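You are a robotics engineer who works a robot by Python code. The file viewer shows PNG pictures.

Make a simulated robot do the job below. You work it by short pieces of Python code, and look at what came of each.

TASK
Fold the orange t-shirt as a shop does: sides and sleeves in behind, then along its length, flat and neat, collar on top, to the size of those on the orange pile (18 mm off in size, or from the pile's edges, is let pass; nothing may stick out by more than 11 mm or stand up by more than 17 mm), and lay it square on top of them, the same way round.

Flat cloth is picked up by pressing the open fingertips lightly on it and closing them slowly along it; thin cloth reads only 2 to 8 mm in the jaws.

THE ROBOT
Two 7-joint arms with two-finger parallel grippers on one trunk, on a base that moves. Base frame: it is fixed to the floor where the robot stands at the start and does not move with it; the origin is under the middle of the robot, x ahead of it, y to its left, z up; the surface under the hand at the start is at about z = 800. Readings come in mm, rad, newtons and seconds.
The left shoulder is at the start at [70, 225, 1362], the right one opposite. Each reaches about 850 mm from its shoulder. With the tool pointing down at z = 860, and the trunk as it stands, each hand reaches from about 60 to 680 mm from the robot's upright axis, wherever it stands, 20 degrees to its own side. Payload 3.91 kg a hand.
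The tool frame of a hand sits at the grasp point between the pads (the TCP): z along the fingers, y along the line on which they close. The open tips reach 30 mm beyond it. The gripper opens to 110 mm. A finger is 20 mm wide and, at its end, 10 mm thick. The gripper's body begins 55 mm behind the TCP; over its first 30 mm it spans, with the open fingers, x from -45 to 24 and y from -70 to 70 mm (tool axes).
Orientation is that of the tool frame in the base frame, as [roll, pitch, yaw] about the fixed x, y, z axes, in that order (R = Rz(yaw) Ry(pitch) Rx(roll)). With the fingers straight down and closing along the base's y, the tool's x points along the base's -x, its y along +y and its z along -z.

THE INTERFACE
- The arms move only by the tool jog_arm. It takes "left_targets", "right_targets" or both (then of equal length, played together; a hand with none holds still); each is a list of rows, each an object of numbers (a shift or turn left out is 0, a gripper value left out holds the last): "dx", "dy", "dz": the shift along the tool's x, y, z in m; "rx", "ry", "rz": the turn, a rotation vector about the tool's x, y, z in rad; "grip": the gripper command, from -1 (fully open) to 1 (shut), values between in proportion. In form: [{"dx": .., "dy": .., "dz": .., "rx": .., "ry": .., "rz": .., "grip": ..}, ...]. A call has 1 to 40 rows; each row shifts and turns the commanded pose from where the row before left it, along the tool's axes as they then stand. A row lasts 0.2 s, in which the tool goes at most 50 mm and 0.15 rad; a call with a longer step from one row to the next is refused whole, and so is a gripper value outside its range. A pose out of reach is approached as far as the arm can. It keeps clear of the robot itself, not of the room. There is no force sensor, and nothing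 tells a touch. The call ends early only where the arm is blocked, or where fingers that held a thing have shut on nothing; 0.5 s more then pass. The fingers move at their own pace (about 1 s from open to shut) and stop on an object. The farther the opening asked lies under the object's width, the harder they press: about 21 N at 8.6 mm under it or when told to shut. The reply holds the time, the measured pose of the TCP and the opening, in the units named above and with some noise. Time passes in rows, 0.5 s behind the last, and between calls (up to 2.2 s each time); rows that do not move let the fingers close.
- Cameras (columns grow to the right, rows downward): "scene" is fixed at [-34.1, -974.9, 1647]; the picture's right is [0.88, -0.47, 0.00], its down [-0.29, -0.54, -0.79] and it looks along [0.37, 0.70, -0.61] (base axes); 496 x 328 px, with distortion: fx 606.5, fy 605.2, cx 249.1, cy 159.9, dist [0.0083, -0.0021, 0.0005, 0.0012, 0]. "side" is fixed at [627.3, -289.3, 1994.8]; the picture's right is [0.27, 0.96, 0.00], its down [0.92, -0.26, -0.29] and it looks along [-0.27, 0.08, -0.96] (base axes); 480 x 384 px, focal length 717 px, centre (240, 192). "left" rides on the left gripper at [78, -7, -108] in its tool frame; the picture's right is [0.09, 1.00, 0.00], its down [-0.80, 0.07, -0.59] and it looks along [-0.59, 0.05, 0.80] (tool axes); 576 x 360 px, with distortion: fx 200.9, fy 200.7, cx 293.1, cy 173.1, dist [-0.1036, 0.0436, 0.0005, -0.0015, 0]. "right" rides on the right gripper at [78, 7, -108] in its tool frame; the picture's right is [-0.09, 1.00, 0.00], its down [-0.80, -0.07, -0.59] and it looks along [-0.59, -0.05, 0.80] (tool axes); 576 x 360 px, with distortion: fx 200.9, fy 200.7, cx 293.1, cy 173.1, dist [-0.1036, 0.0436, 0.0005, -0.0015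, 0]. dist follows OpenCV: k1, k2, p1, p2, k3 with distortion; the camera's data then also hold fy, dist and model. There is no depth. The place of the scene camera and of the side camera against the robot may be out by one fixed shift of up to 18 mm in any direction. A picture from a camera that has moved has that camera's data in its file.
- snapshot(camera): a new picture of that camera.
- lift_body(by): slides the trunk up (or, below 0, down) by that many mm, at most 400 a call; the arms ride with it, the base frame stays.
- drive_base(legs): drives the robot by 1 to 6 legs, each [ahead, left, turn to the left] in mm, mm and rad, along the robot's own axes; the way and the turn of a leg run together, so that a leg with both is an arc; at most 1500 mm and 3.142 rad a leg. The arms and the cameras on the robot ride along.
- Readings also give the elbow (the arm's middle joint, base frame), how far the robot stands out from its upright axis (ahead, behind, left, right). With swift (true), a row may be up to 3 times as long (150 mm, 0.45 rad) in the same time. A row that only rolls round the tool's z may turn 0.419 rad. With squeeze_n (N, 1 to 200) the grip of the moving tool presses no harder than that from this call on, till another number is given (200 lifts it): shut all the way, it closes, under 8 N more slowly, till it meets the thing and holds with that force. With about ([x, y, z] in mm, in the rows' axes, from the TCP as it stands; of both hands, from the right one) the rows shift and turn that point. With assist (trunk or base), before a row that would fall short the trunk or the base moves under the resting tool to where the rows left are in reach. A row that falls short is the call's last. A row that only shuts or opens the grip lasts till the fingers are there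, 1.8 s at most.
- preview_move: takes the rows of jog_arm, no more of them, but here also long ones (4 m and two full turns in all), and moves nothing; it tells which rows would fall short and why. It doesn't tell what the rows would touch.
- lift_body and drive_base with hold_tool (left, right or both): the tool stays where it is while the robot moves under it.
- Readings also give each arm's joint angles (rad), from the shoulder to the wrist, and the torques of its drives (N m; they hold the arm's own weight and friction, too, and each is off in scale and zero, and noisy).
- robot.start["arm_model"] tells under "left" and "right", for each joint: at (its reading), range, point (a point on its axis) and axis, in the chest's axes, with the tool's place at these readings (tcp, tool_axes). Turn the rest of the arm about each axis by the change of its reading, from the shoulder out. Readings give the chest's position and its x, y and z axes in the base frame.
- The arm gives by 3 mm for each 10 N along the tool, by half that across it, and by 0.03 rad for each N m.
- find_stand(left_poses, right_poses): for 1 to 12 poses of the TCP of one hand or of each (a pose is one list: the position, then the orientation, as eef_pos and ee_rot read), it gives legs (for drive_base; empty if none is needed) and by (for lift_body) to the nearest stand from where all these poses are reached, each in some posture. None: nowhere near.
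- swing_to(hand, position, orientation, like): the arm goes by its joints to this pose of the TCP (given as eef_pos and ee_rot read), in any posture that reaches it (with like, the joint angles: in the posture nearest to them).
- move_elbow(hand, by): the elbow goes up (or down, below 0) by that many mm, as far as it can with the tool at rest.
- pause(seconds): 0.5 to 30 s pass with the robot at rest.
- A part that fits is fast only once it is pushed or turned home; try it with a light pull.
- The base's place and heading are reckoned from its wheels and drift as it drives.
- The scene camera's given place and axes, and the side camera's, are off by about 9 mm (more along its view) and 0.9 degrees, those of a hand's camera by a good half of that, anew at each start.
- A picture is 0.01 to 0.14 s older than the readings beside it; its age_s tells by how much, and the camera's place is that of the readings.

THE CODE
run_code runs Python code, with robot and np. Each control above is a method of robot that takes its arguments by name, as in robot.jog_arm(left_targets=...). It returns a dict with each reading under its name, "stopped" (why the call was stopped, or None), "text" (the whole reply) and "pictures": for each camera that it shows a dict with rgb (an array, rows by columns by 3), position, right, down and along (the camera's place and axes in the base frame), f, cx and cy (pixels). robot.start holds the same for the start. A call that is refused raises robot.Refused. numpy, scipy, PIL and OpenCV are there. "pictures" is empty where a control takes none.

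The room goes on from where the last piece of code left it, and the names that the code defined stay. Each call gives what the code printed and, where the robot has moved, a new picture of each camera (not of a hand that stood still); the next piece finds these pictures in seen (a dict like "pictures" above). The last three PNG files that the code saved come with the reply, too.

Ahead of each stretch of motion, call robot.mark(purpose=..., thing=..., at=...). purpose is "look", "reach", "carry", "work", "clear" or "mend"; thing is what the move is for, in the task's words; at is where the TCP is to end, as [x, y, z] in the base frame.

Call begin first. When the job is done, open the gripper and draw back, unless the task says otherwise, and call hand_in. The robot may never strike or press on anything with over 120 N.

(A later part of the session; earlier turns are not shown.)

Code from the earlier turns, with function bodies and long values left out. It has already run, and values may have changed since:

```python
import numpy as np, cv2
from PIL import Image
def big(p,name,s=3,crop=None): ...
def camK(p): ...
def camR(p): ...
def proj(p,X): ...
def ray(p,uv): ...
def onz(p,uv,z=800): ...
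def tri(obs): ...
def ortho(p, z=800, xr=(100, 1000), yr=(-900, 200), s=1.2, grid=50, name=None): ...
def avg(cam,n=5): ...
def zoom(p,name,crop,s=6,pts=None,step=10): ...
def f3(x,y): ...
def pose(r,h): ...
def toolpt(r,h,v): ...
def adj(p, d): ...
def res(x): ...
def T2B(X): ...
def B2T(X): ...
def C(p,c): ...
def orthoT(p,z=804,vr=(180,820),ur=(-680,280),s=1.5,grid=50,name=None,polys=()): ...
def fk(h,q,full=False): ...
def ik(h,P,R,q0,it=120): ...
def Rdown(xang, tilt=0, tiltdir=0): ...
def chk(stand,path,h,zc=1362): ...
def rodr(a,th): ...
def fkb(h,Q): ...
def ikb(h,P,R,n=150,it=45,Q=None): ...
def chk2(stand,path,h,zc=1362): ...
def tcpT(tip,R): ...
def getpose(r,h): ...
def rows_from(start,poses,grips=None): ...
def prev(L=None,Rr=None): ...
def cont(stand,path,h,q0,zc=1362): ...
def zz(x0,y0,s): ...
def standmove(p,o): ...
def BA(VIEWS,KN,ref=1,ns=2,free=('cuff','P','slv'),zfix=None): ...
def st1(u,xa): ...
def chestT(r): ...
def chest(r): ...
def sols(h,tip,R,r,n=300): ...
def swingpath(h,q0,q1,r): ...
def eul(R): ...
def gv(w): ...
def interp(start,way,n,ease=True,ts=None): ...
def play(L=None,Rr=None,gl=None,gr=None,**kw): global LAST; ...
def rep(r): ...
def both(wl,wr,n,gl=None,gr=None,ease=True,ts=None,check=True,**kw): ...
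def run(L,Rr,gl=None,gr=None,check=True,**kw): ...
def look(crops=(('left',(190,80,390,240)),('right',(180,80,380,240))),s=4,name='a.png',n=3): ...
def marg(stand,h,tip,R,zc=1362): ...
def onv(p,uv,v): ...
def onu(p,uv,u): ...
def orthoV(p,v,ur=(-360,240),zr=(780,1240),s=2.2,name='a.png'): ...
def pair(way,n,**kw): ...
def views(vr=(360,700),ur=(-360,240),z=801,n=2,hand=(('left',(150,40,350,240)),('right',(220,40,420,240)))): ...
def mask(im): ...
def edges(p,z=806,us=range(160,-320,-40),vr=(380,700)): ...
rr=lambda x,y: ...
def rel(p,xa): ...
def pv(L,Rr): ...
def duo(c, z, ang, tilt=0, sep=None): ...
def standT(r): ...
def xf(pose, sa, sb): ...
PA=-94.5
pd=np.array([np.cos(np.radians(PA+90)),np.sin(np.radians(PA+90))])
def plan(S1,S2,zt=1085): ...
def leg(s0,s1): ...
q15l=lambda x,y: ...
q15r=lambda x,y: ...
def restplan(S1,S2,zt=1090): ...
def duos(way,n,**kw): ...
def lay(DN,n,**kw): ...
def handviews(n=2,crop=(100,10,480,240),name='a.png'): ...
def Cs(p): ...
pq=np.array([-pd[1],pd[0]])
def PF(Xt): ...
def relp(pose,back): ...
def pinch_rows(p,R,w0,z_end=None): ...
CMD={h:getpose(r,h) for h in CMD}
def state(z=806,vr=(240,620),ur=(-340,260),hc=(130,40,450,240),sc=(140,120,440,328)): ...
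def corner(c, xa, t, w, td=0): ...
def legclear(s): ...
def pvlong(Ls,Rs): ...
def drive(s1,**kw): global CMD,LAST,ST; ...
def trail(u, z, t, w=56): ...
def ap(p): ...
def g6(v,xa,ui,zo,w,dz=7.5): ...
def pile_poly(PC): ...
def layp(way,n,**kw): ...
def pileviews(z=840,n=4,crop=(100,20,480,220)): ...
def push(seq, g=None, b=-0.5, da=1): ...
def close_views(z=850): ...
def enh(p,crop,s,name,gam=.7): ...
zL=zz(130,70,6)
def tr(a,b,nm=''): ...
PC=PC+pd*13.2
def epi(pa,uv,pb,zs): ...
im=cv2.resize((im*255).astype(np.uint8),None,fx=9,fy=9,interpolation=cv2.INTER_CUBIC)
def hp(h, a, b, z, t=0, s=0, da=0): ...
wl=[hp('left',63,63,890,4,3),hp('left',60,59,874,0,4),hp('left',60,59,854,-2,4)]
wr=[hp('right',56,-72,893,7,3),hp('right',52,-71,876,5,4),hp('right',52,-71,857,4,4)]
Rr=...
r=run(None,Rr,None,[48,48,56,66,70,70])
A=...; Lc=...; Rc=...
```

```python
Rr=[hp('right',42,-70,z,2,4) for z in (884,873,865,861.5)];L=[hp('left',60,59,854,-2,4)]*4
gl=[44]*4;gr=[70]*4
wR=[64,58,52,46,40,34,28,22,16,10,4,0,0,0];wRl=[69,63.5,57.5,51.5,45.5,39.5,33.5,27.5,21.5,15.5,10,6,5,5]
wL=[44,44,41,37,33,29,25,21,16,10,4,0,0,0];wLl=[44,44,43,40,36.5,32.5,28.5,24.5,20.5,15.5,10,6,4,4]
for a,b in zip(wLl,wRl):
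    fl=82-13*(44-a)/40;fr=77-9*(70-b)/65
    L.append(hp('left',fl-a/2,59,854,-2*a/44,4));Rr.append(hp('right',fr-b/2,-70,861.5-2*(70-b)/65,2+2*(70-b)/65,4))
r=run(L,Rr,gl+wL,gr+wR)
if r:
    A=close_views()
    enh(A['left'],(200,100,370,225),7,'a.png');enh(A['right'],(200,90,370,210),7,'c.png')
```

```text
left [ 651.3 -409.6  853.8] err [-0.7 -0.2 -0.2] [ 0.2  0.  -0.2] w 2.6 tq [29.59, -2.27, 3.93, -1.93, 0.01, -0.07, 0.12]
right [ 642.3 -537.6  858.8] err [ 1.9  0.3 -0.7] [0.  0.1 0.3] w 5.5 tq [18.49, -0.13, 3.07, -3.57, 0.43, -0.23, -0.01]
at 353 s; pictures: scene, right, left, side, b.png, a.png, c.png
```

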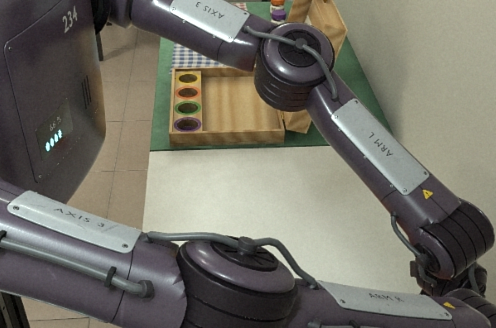

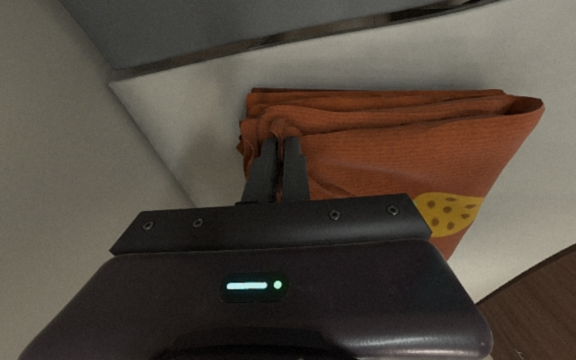

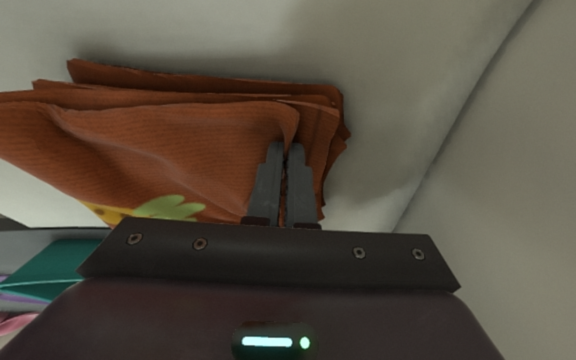

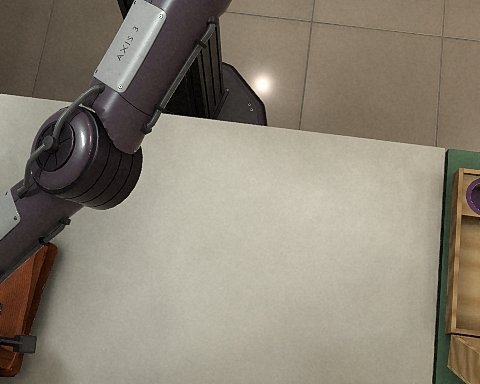

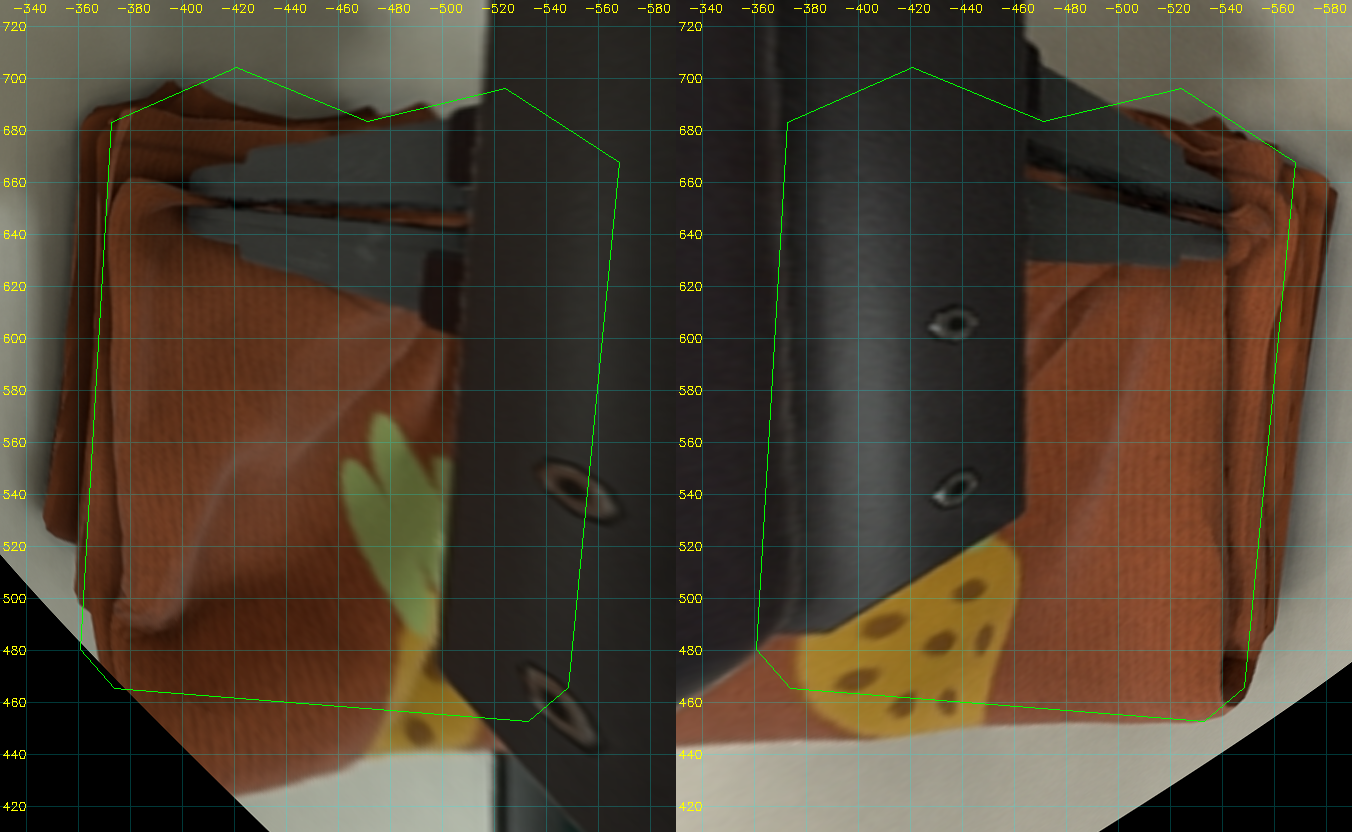

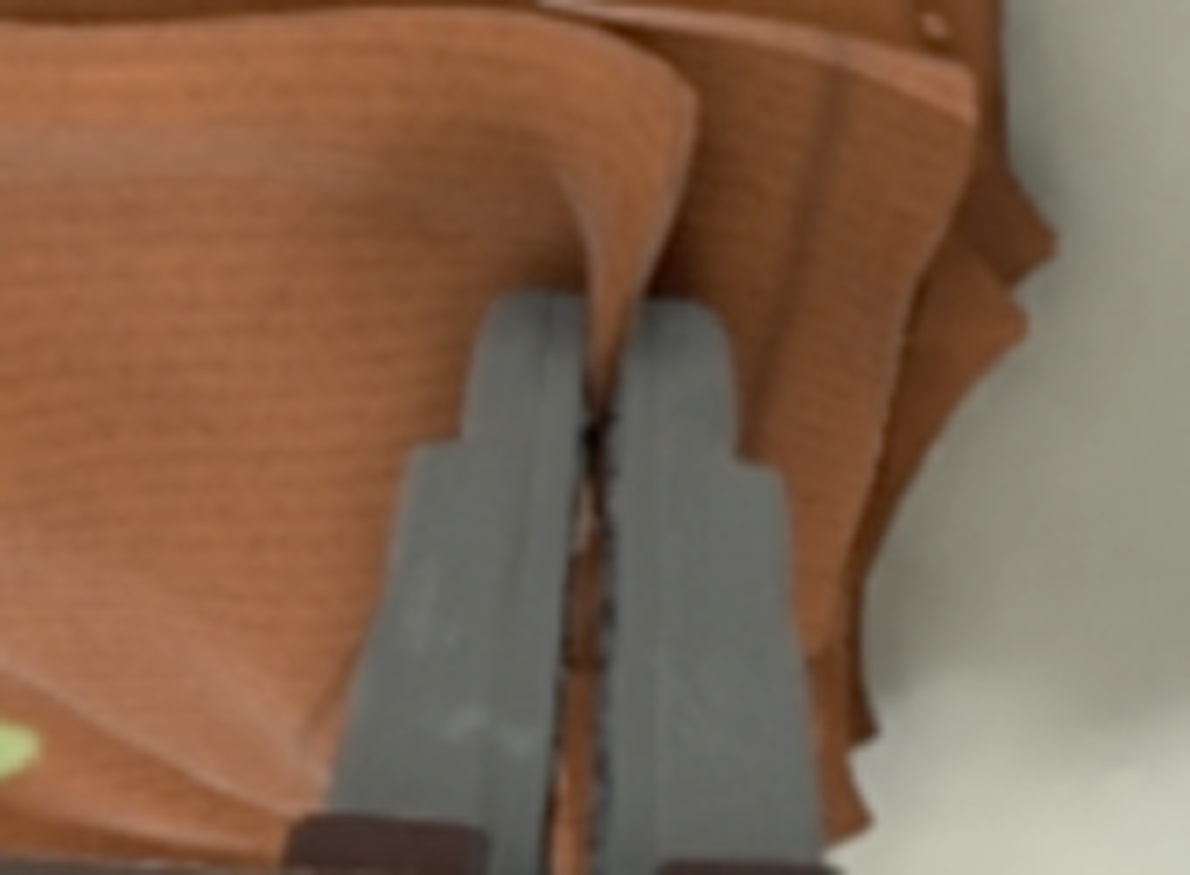

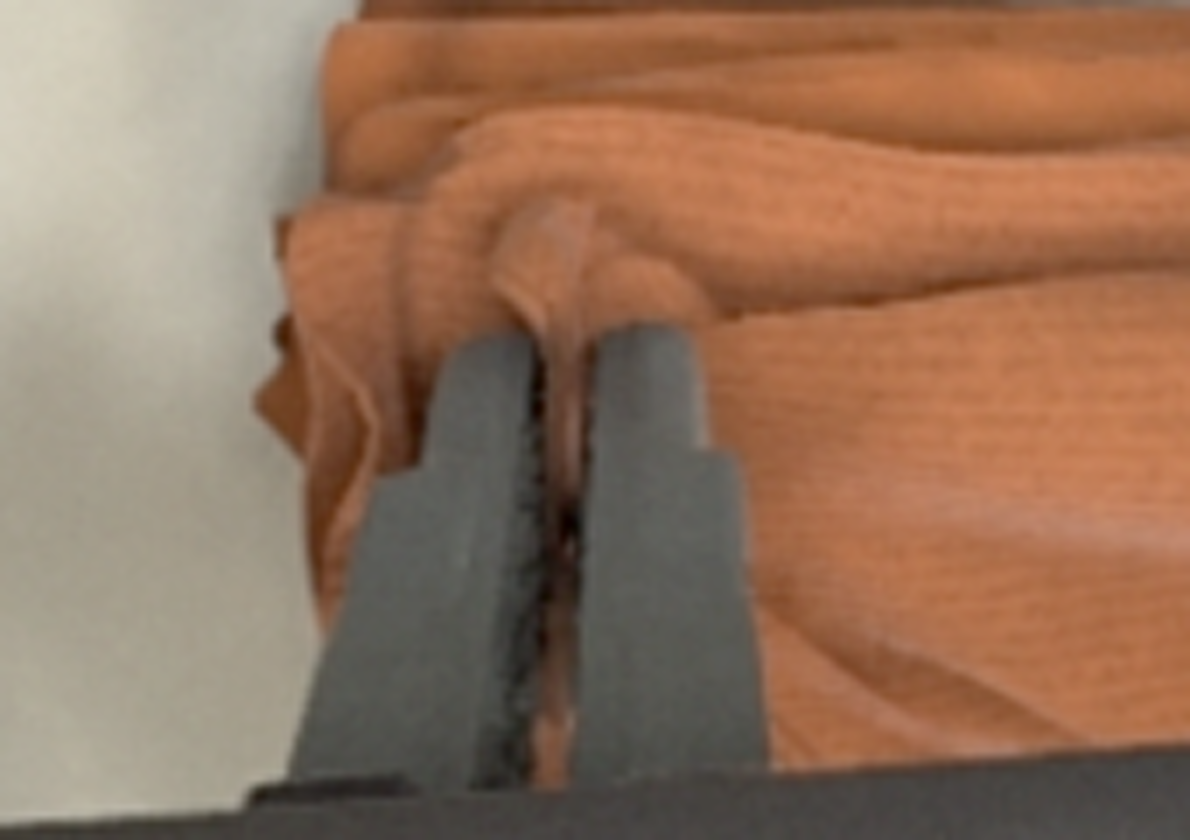

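```python
robot.mark(purpose='work',thing='orange t-shirt: draw the top half even and flat over the hem',at=[float(x) for x in T2B(hp('left',76,59,900)[0])])
r=both([hp('left',69,59,868,3,4),hp('left',73,60,884,6,4)],[hp('right',60,-71,870,5,4),hp('right',50,-73,886,6,4)],8)
if r:
    A=pileviews(z=858,crop=(0,50,576,230))
    Image.fromarray(np.vstack([cv2.resize((np.clip(A[c]['rgb'][60:235,x:x+380]/255*1.3,0,1)**.75*255).astype(np.uint8),None,fx=3.5,fy=3.5,interpolation=cv2.INTER_CUBIC) for c,x in (('left',0),('right',196))])).save('a.png')
```

```text
left [ 657.8 -409.7  884. ] err [-0.3 -0.8  0. ] [-0.1  0.1 -0.1] w 2.6 tq [28.86, -1.5, 5.16, -1.56, 0.02, -0.22, 0.03]
right [ 626.1 -539.5  885.9] err [ 1.4  0.2 -0.1] [ 0.1  0.  -0. ] w 4.8 tq [18.48, 0.3, 5.08, -2.34, 0.26, -0.02, 0.05]
at 356 s; pictures: scene, right, left, side, b.png, c.png, a.png
```

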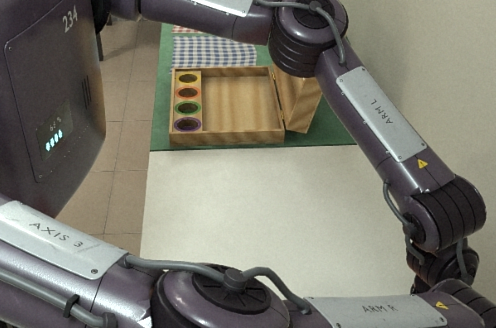

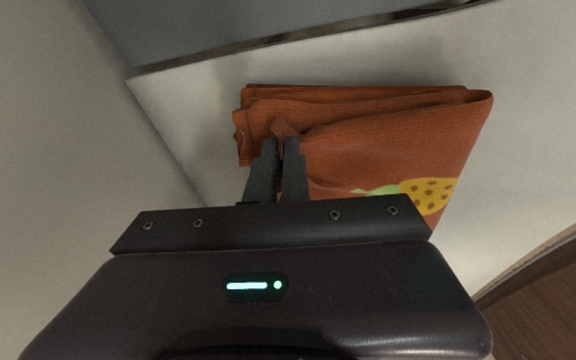

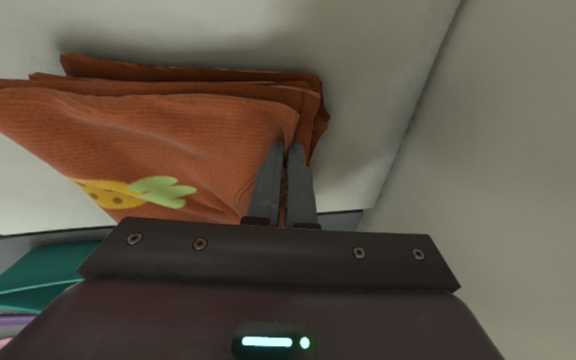

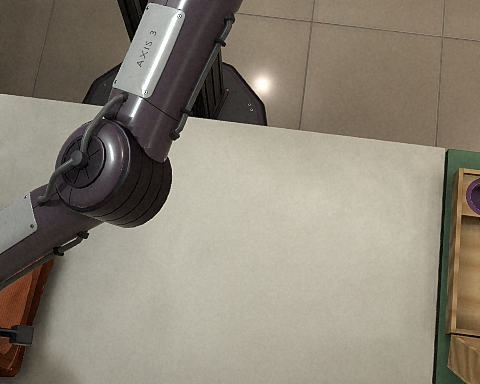

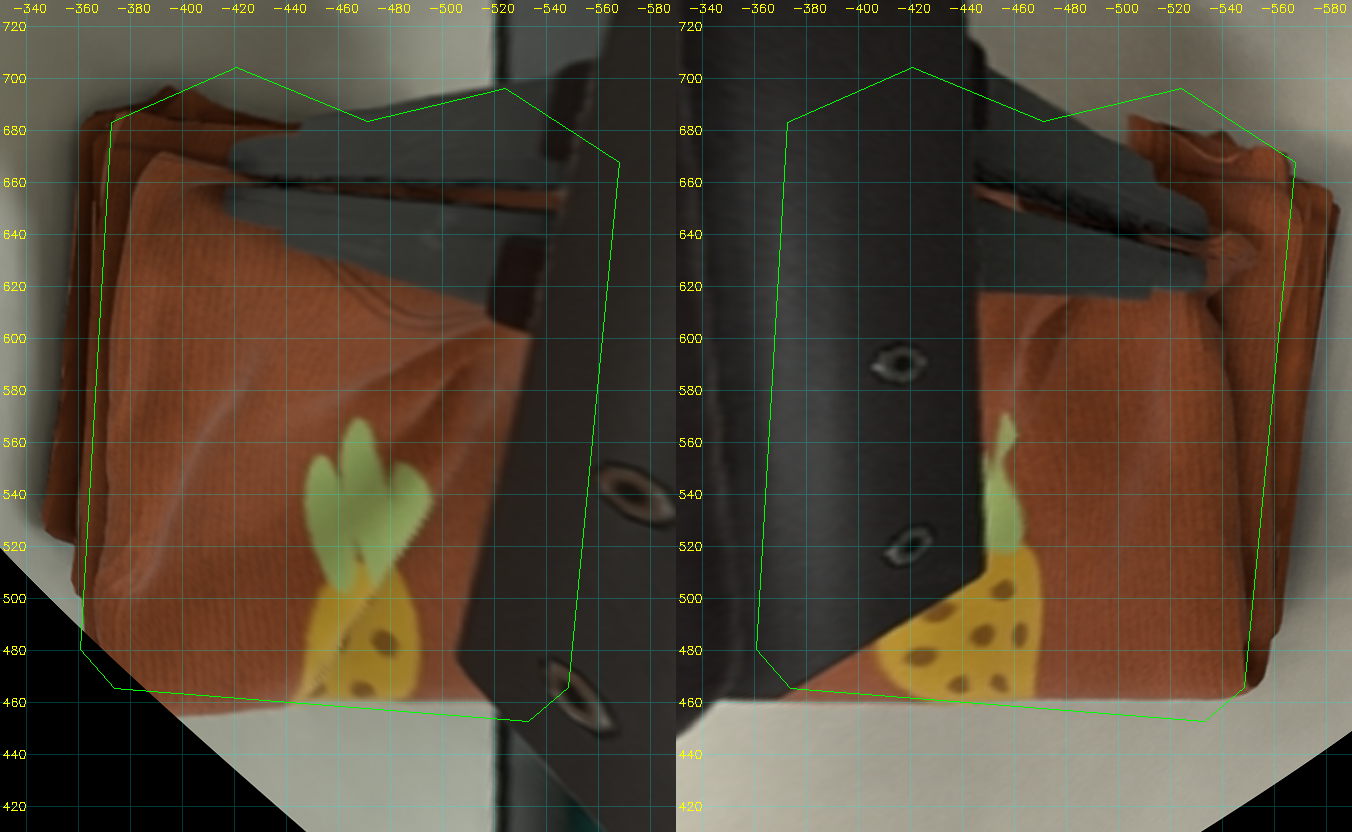

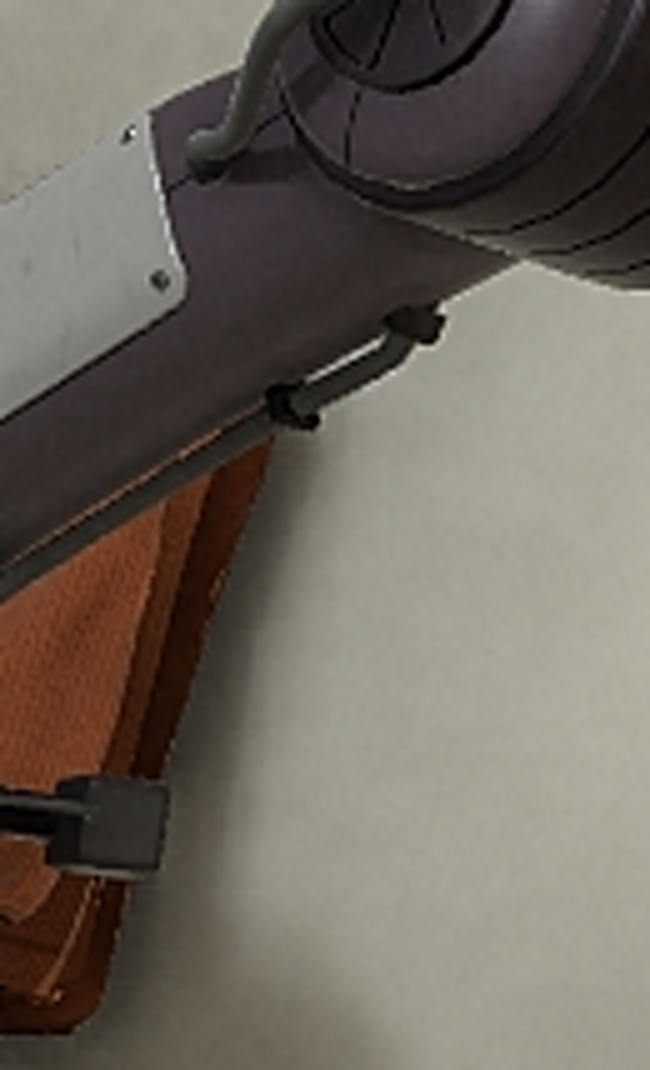

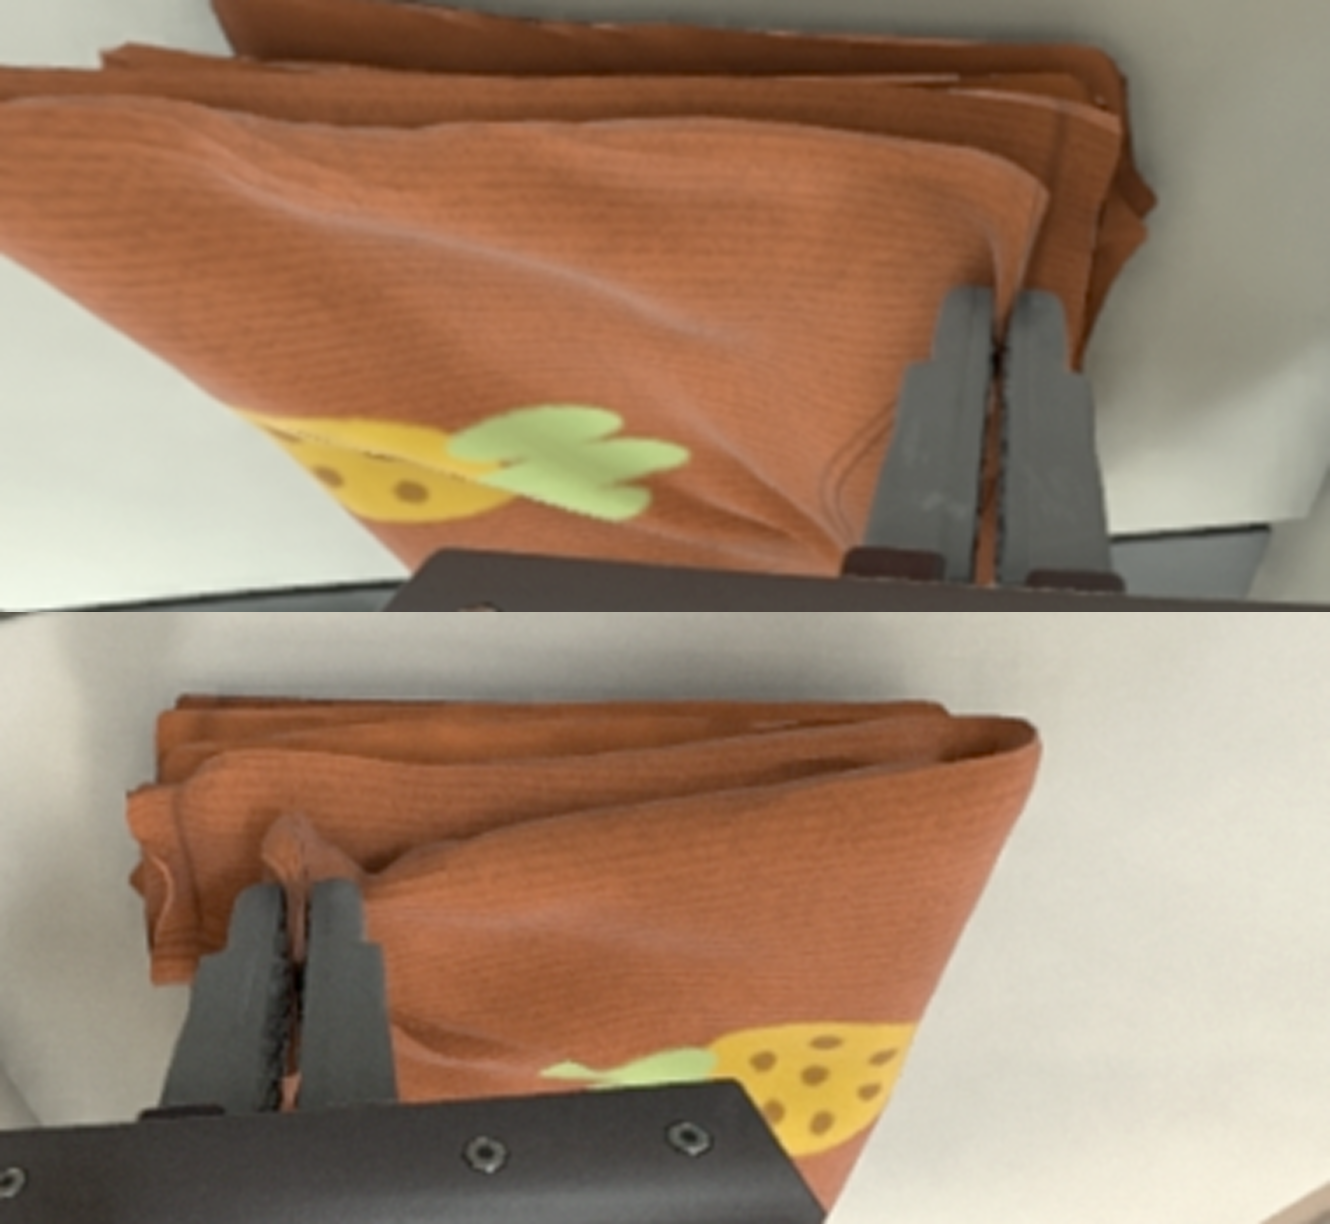

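```python
r=both([hp('left',83,62,884,9,4),hp('left',91,65,881,12,4)],[hp('right',49,-75,885,6,4),hp('right',48,-78,882,6,4)],7)
def wide(z=858):
    A=pileviews(z=z,crop=(0,50,576,230))
    Image.fromarray(np.vstack([cv2.resize((np.clip(A[c]['rgb'][50:235,x:x+380]/255*1.3,0,1)**.75*255).astype(np.uint8),None,fx=3.5,fy=3.5,interpolation=cv2.INTER_CUBIC) for c,x in (('left',0),('right',196))])).save('a.png')
    return A
if r: A=wide()
```

```text
left [ 675.8 -405.8  881. ] err [-0.6 -0.5  0. ] [-0.   0.1 -0.1] w 2.6 tq [29.96, -1.07, 5.97, -1.13, 0.09, -0.55, 0.08]
right [ 623.1 -544.4  882.1] err [0.8 0.1 0.1] [ 0.1  0.  -0. ] w 4.8 tq [18.61, 0.05, 4.61, -2.07, 0.02, -0.19, 0.05]
at 362 s; pictures: scene, right, left, side, b.png, c.png, a.png
```

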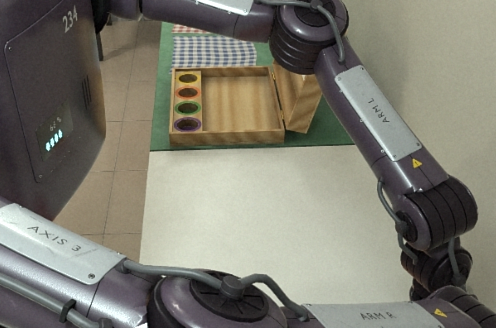

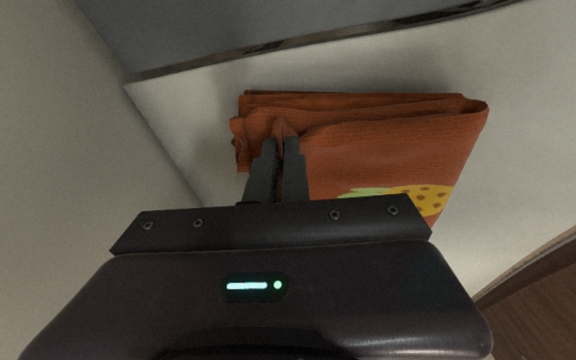

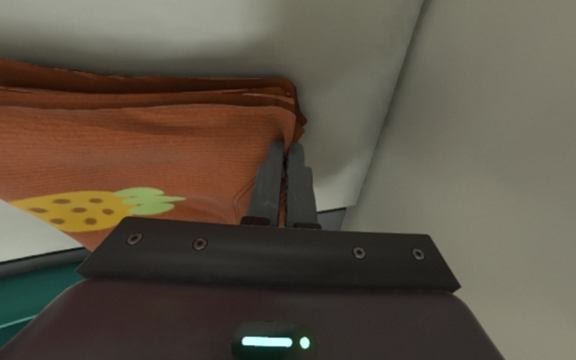

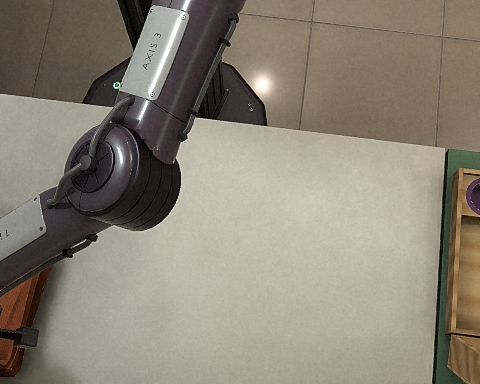

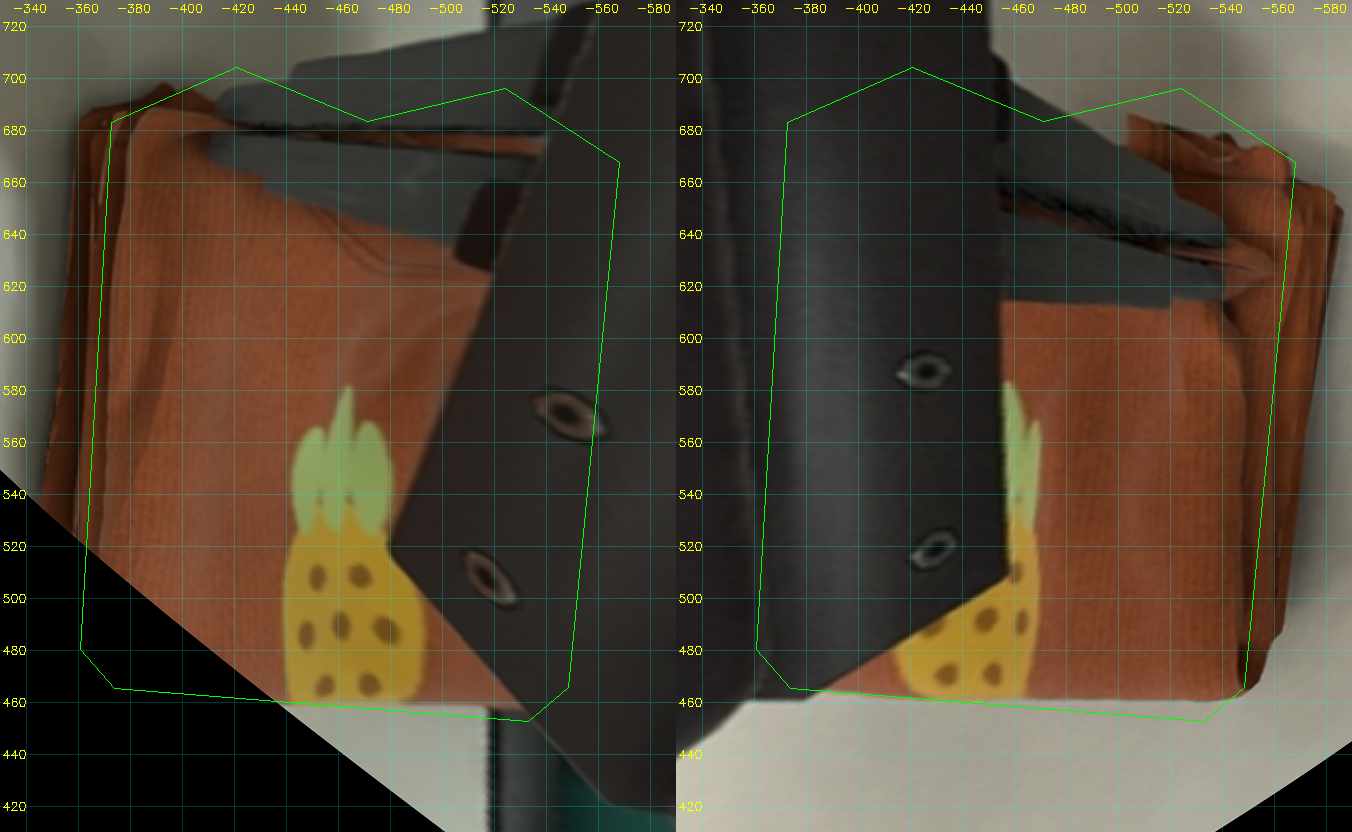

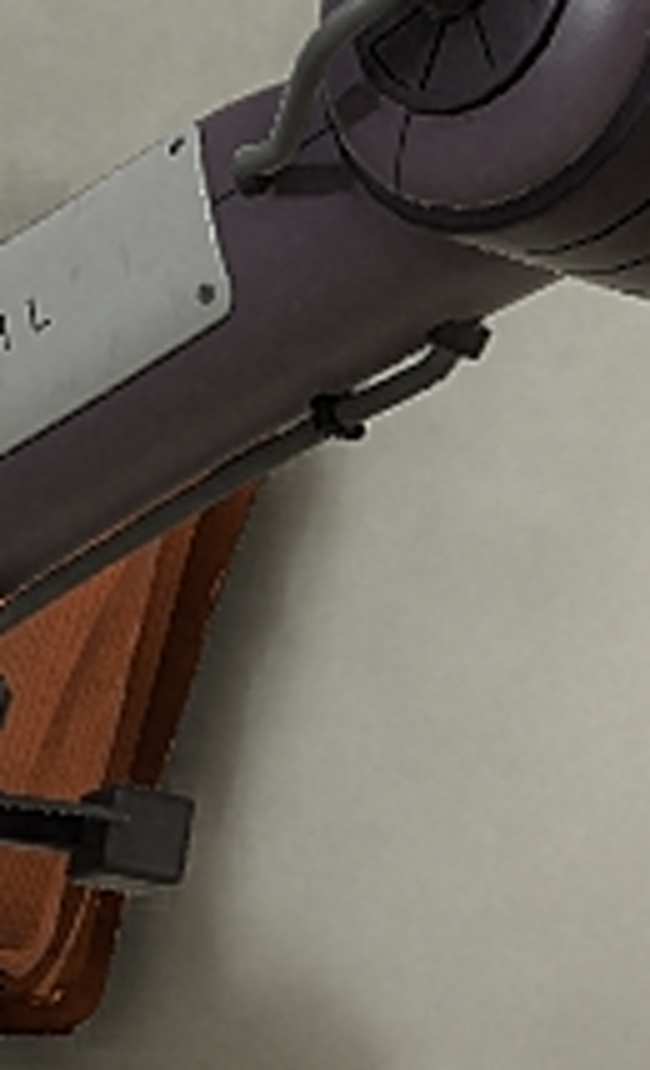

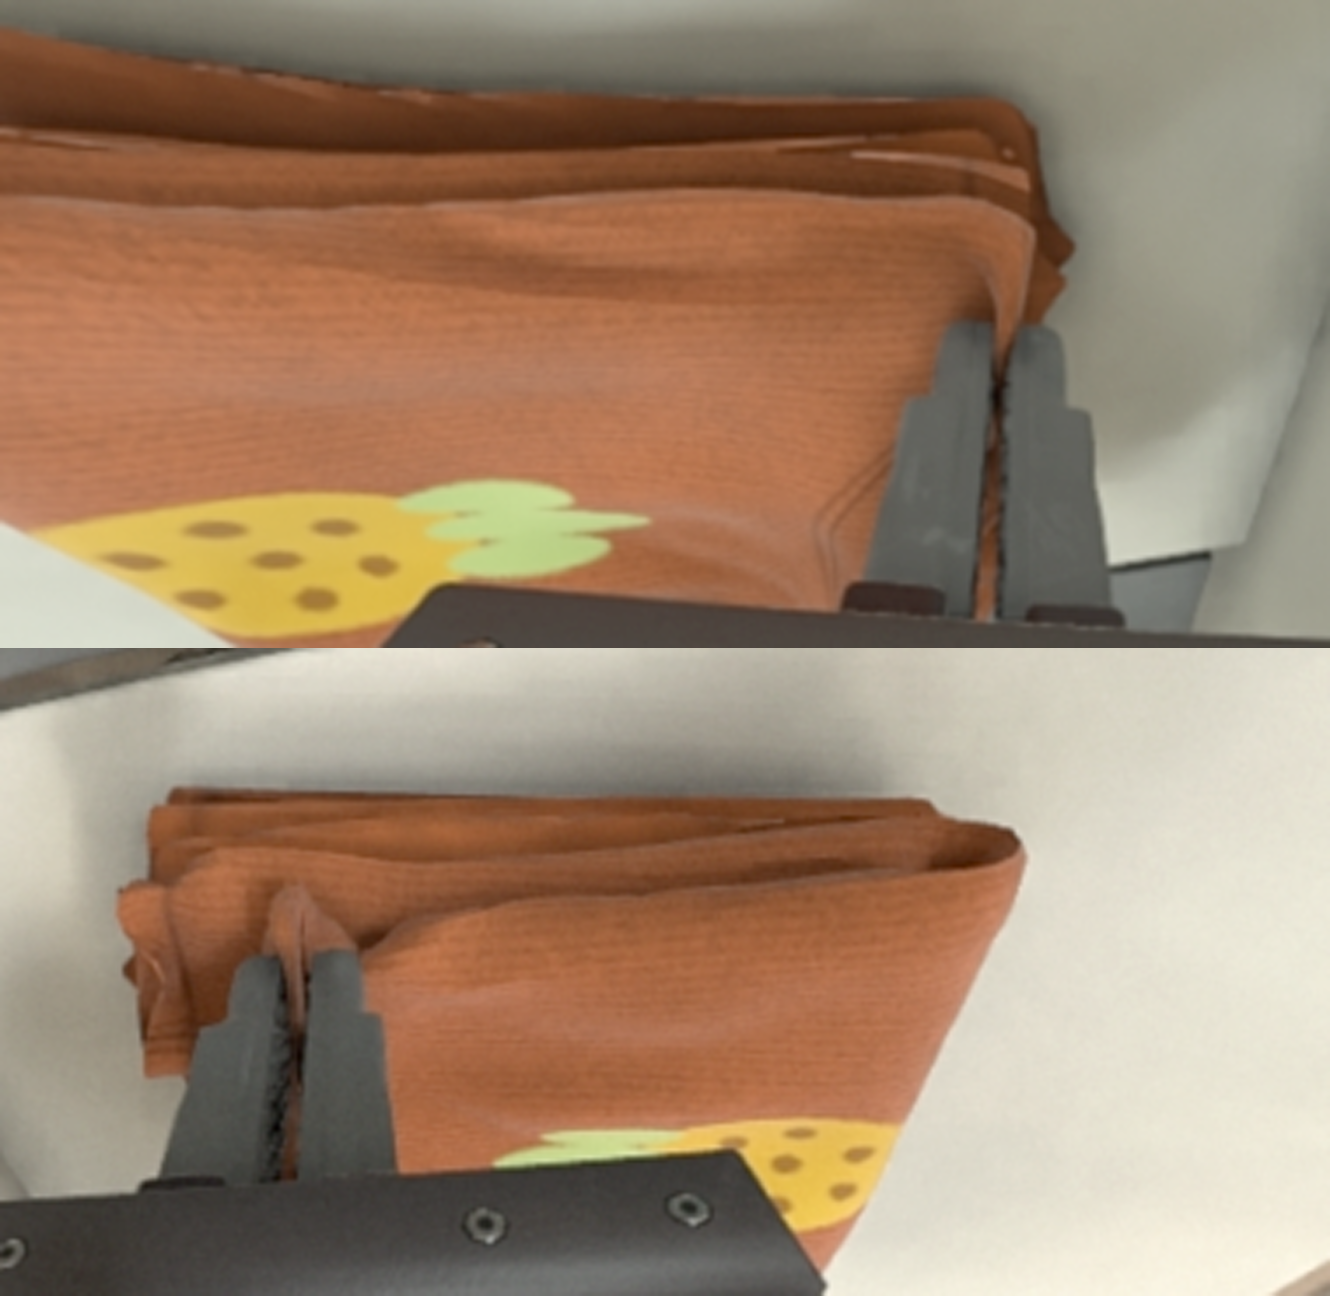

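```python
L=[hp('left',92,65,874,12,4),hp('left',93,65,868,12,4),hp('left',93,65,865,12,4)]
Rr=[hp('right',50,-78,876,6,4),hp('right',51,-78,870,6,4),hp('right',52,-78,867,6,4)]
gl=[0]*3;gr=[0]*3
for w,wlag in [(10,4),(18,10),(26,18),(34,26),(40,34),(40,39),(40,40)]:
    L.append(hp('left',92+wlag/2,65,865+wlag/2*np.sin(np.radians(14)),14,4));Rr.append(hp('right',50+wlag/2,-78,867+wlag/2*np.sin(np.radians(8)),8,4));gl.append(w);gr.append(w)
r=run(L,Rr,gl,gr)
if r:
    A=close_views(855)
    enh(A['left'],(170,90,370,225),6,'a.png');enh(A['right'],(200,85,400,210),6,'c.png')
```

```text
left [ 696.3 -407.8  869.3] err [-1.1 -0.8 -0.6] [ 0.1 -0.1 -0.2] w 40.3 tq [29.93, -0.85, 5.29, -1.07, 0.27, -0.49, 0.11]
right [ 644.8 -546.4  870.2] err [ 0.5 -0.1  0.4] [0.2 0.2 0.1] w 40.0 tq [19.2, -0.51, 4.58, -2.77, 0.34, -0.18, 0.01]
at 366 s; pictures: scene, right, left, side, b.png, a.png, c.png
```

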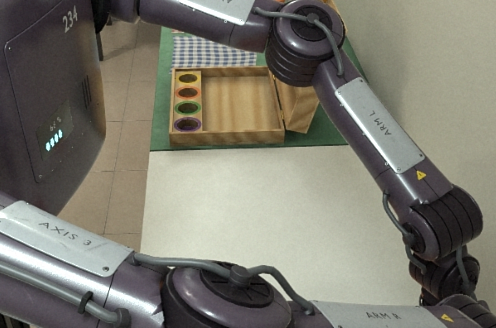

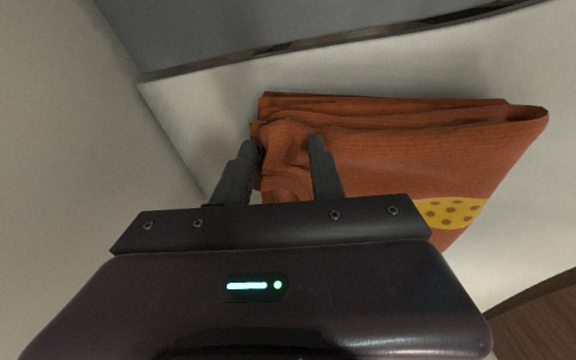

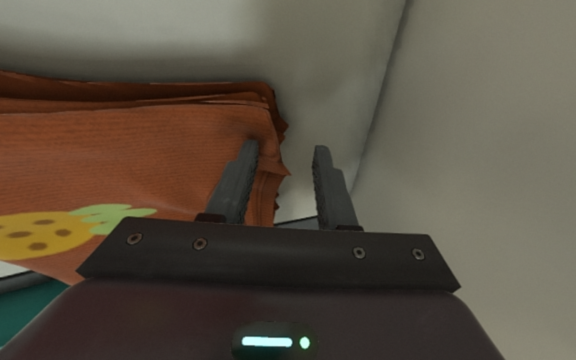

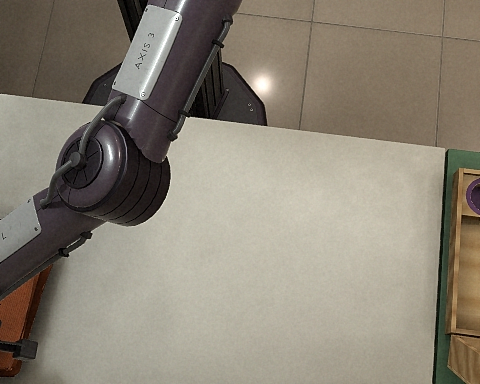

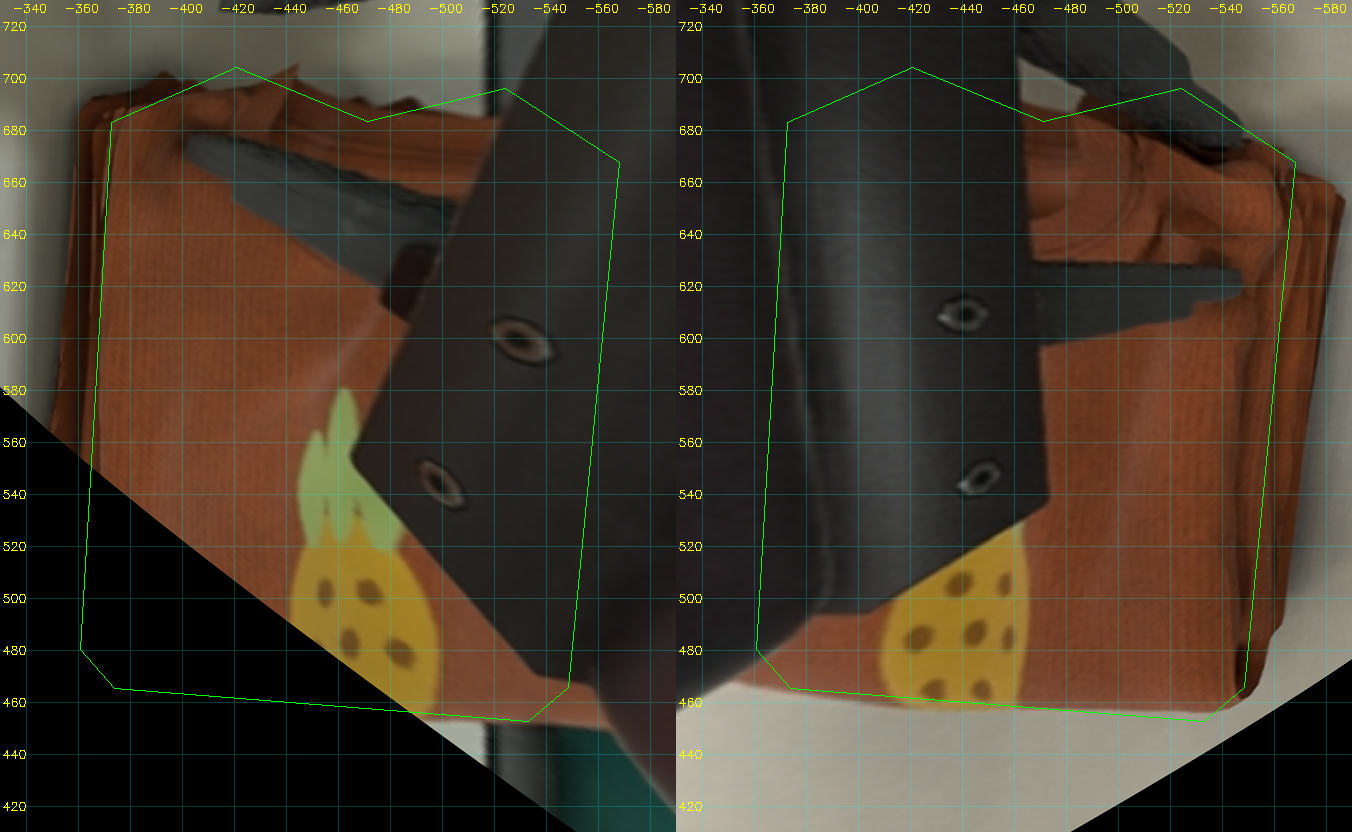

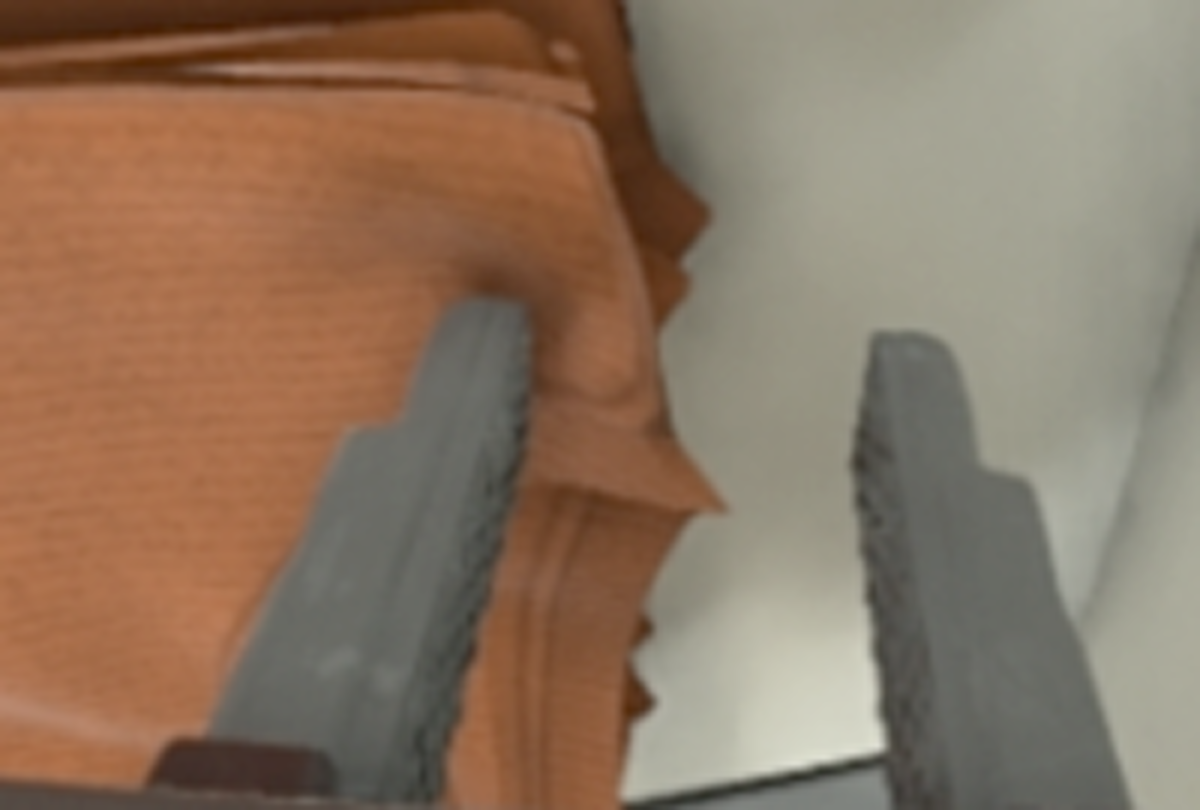

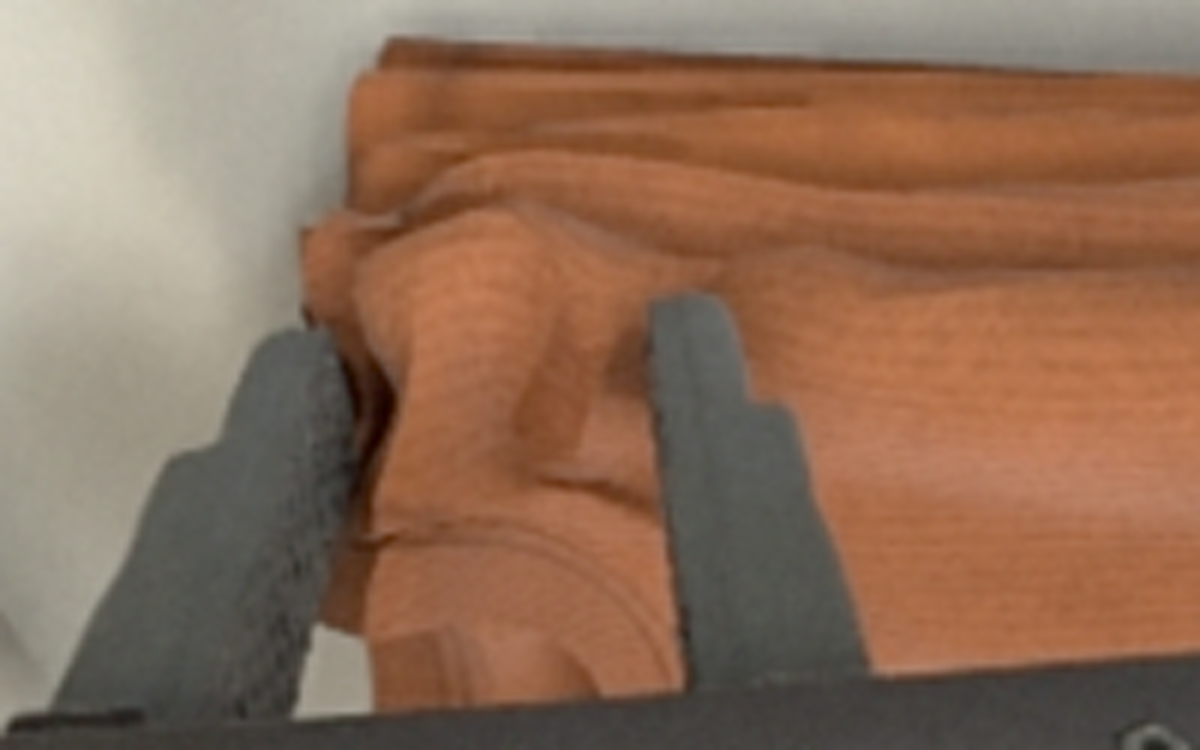

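```python
robot.mark(purpose='clear',thing='orange t-shirt: let go of the shoulders',at=[float(x) for x in T2B(hp('left',60,75,990)[0])])
L=[hp('left',112,65,z,14,4) for z in (871,874,880)]+[hp('left',110,66,892,14,4)]
Rr=[hp('right',50+w/2,-78,867+w/2*np.sin(np.radians(12))+dz,12,4) for w,dz in ((42,0),(52,1),(62,3),(68,10))]
L+=interp(L[-1],[hp('left',95,68,925,10,2),hp('left',60,72,960,0,0)],7);Rr+=interp(Rr[-1],[hp('right',80,-76,922,9,2),hp('right',60,-74,960,0,0)],7)
r=run(L,Rr,[40]*4+[44,50,56,62,68,70,70],[54,66,70]+[70]*8)
def full(z=858):
    A=pileviews(z=z,n=6)
    enh(A['left'],(100,50,380,225),4.6,'a.png');enh(A['right'],(200,50,480,215),4.6,'c.png')
    return A
if r: A=full()
```

```text
left [ 645.7 -396.3  960. ] err [-0.4 -0.3  0. ] [-0.1 -0.2 -0.3] w 68.5 tq [29.5, -0.72, 5.56, -1.59, -0.09, -0.22, 0.07]
right [ 634.8 -542.1  959.6] err [ 0.2 -0.5 -0.4] [-0.1  0.1  0. ] w 69.9 tq [18.62, 0.24, 4.75, -2.83, 0.16, -0.05, 0.02]
at 369 s; pictures: scene, right, left, side, b.png, a.png, c.png
```

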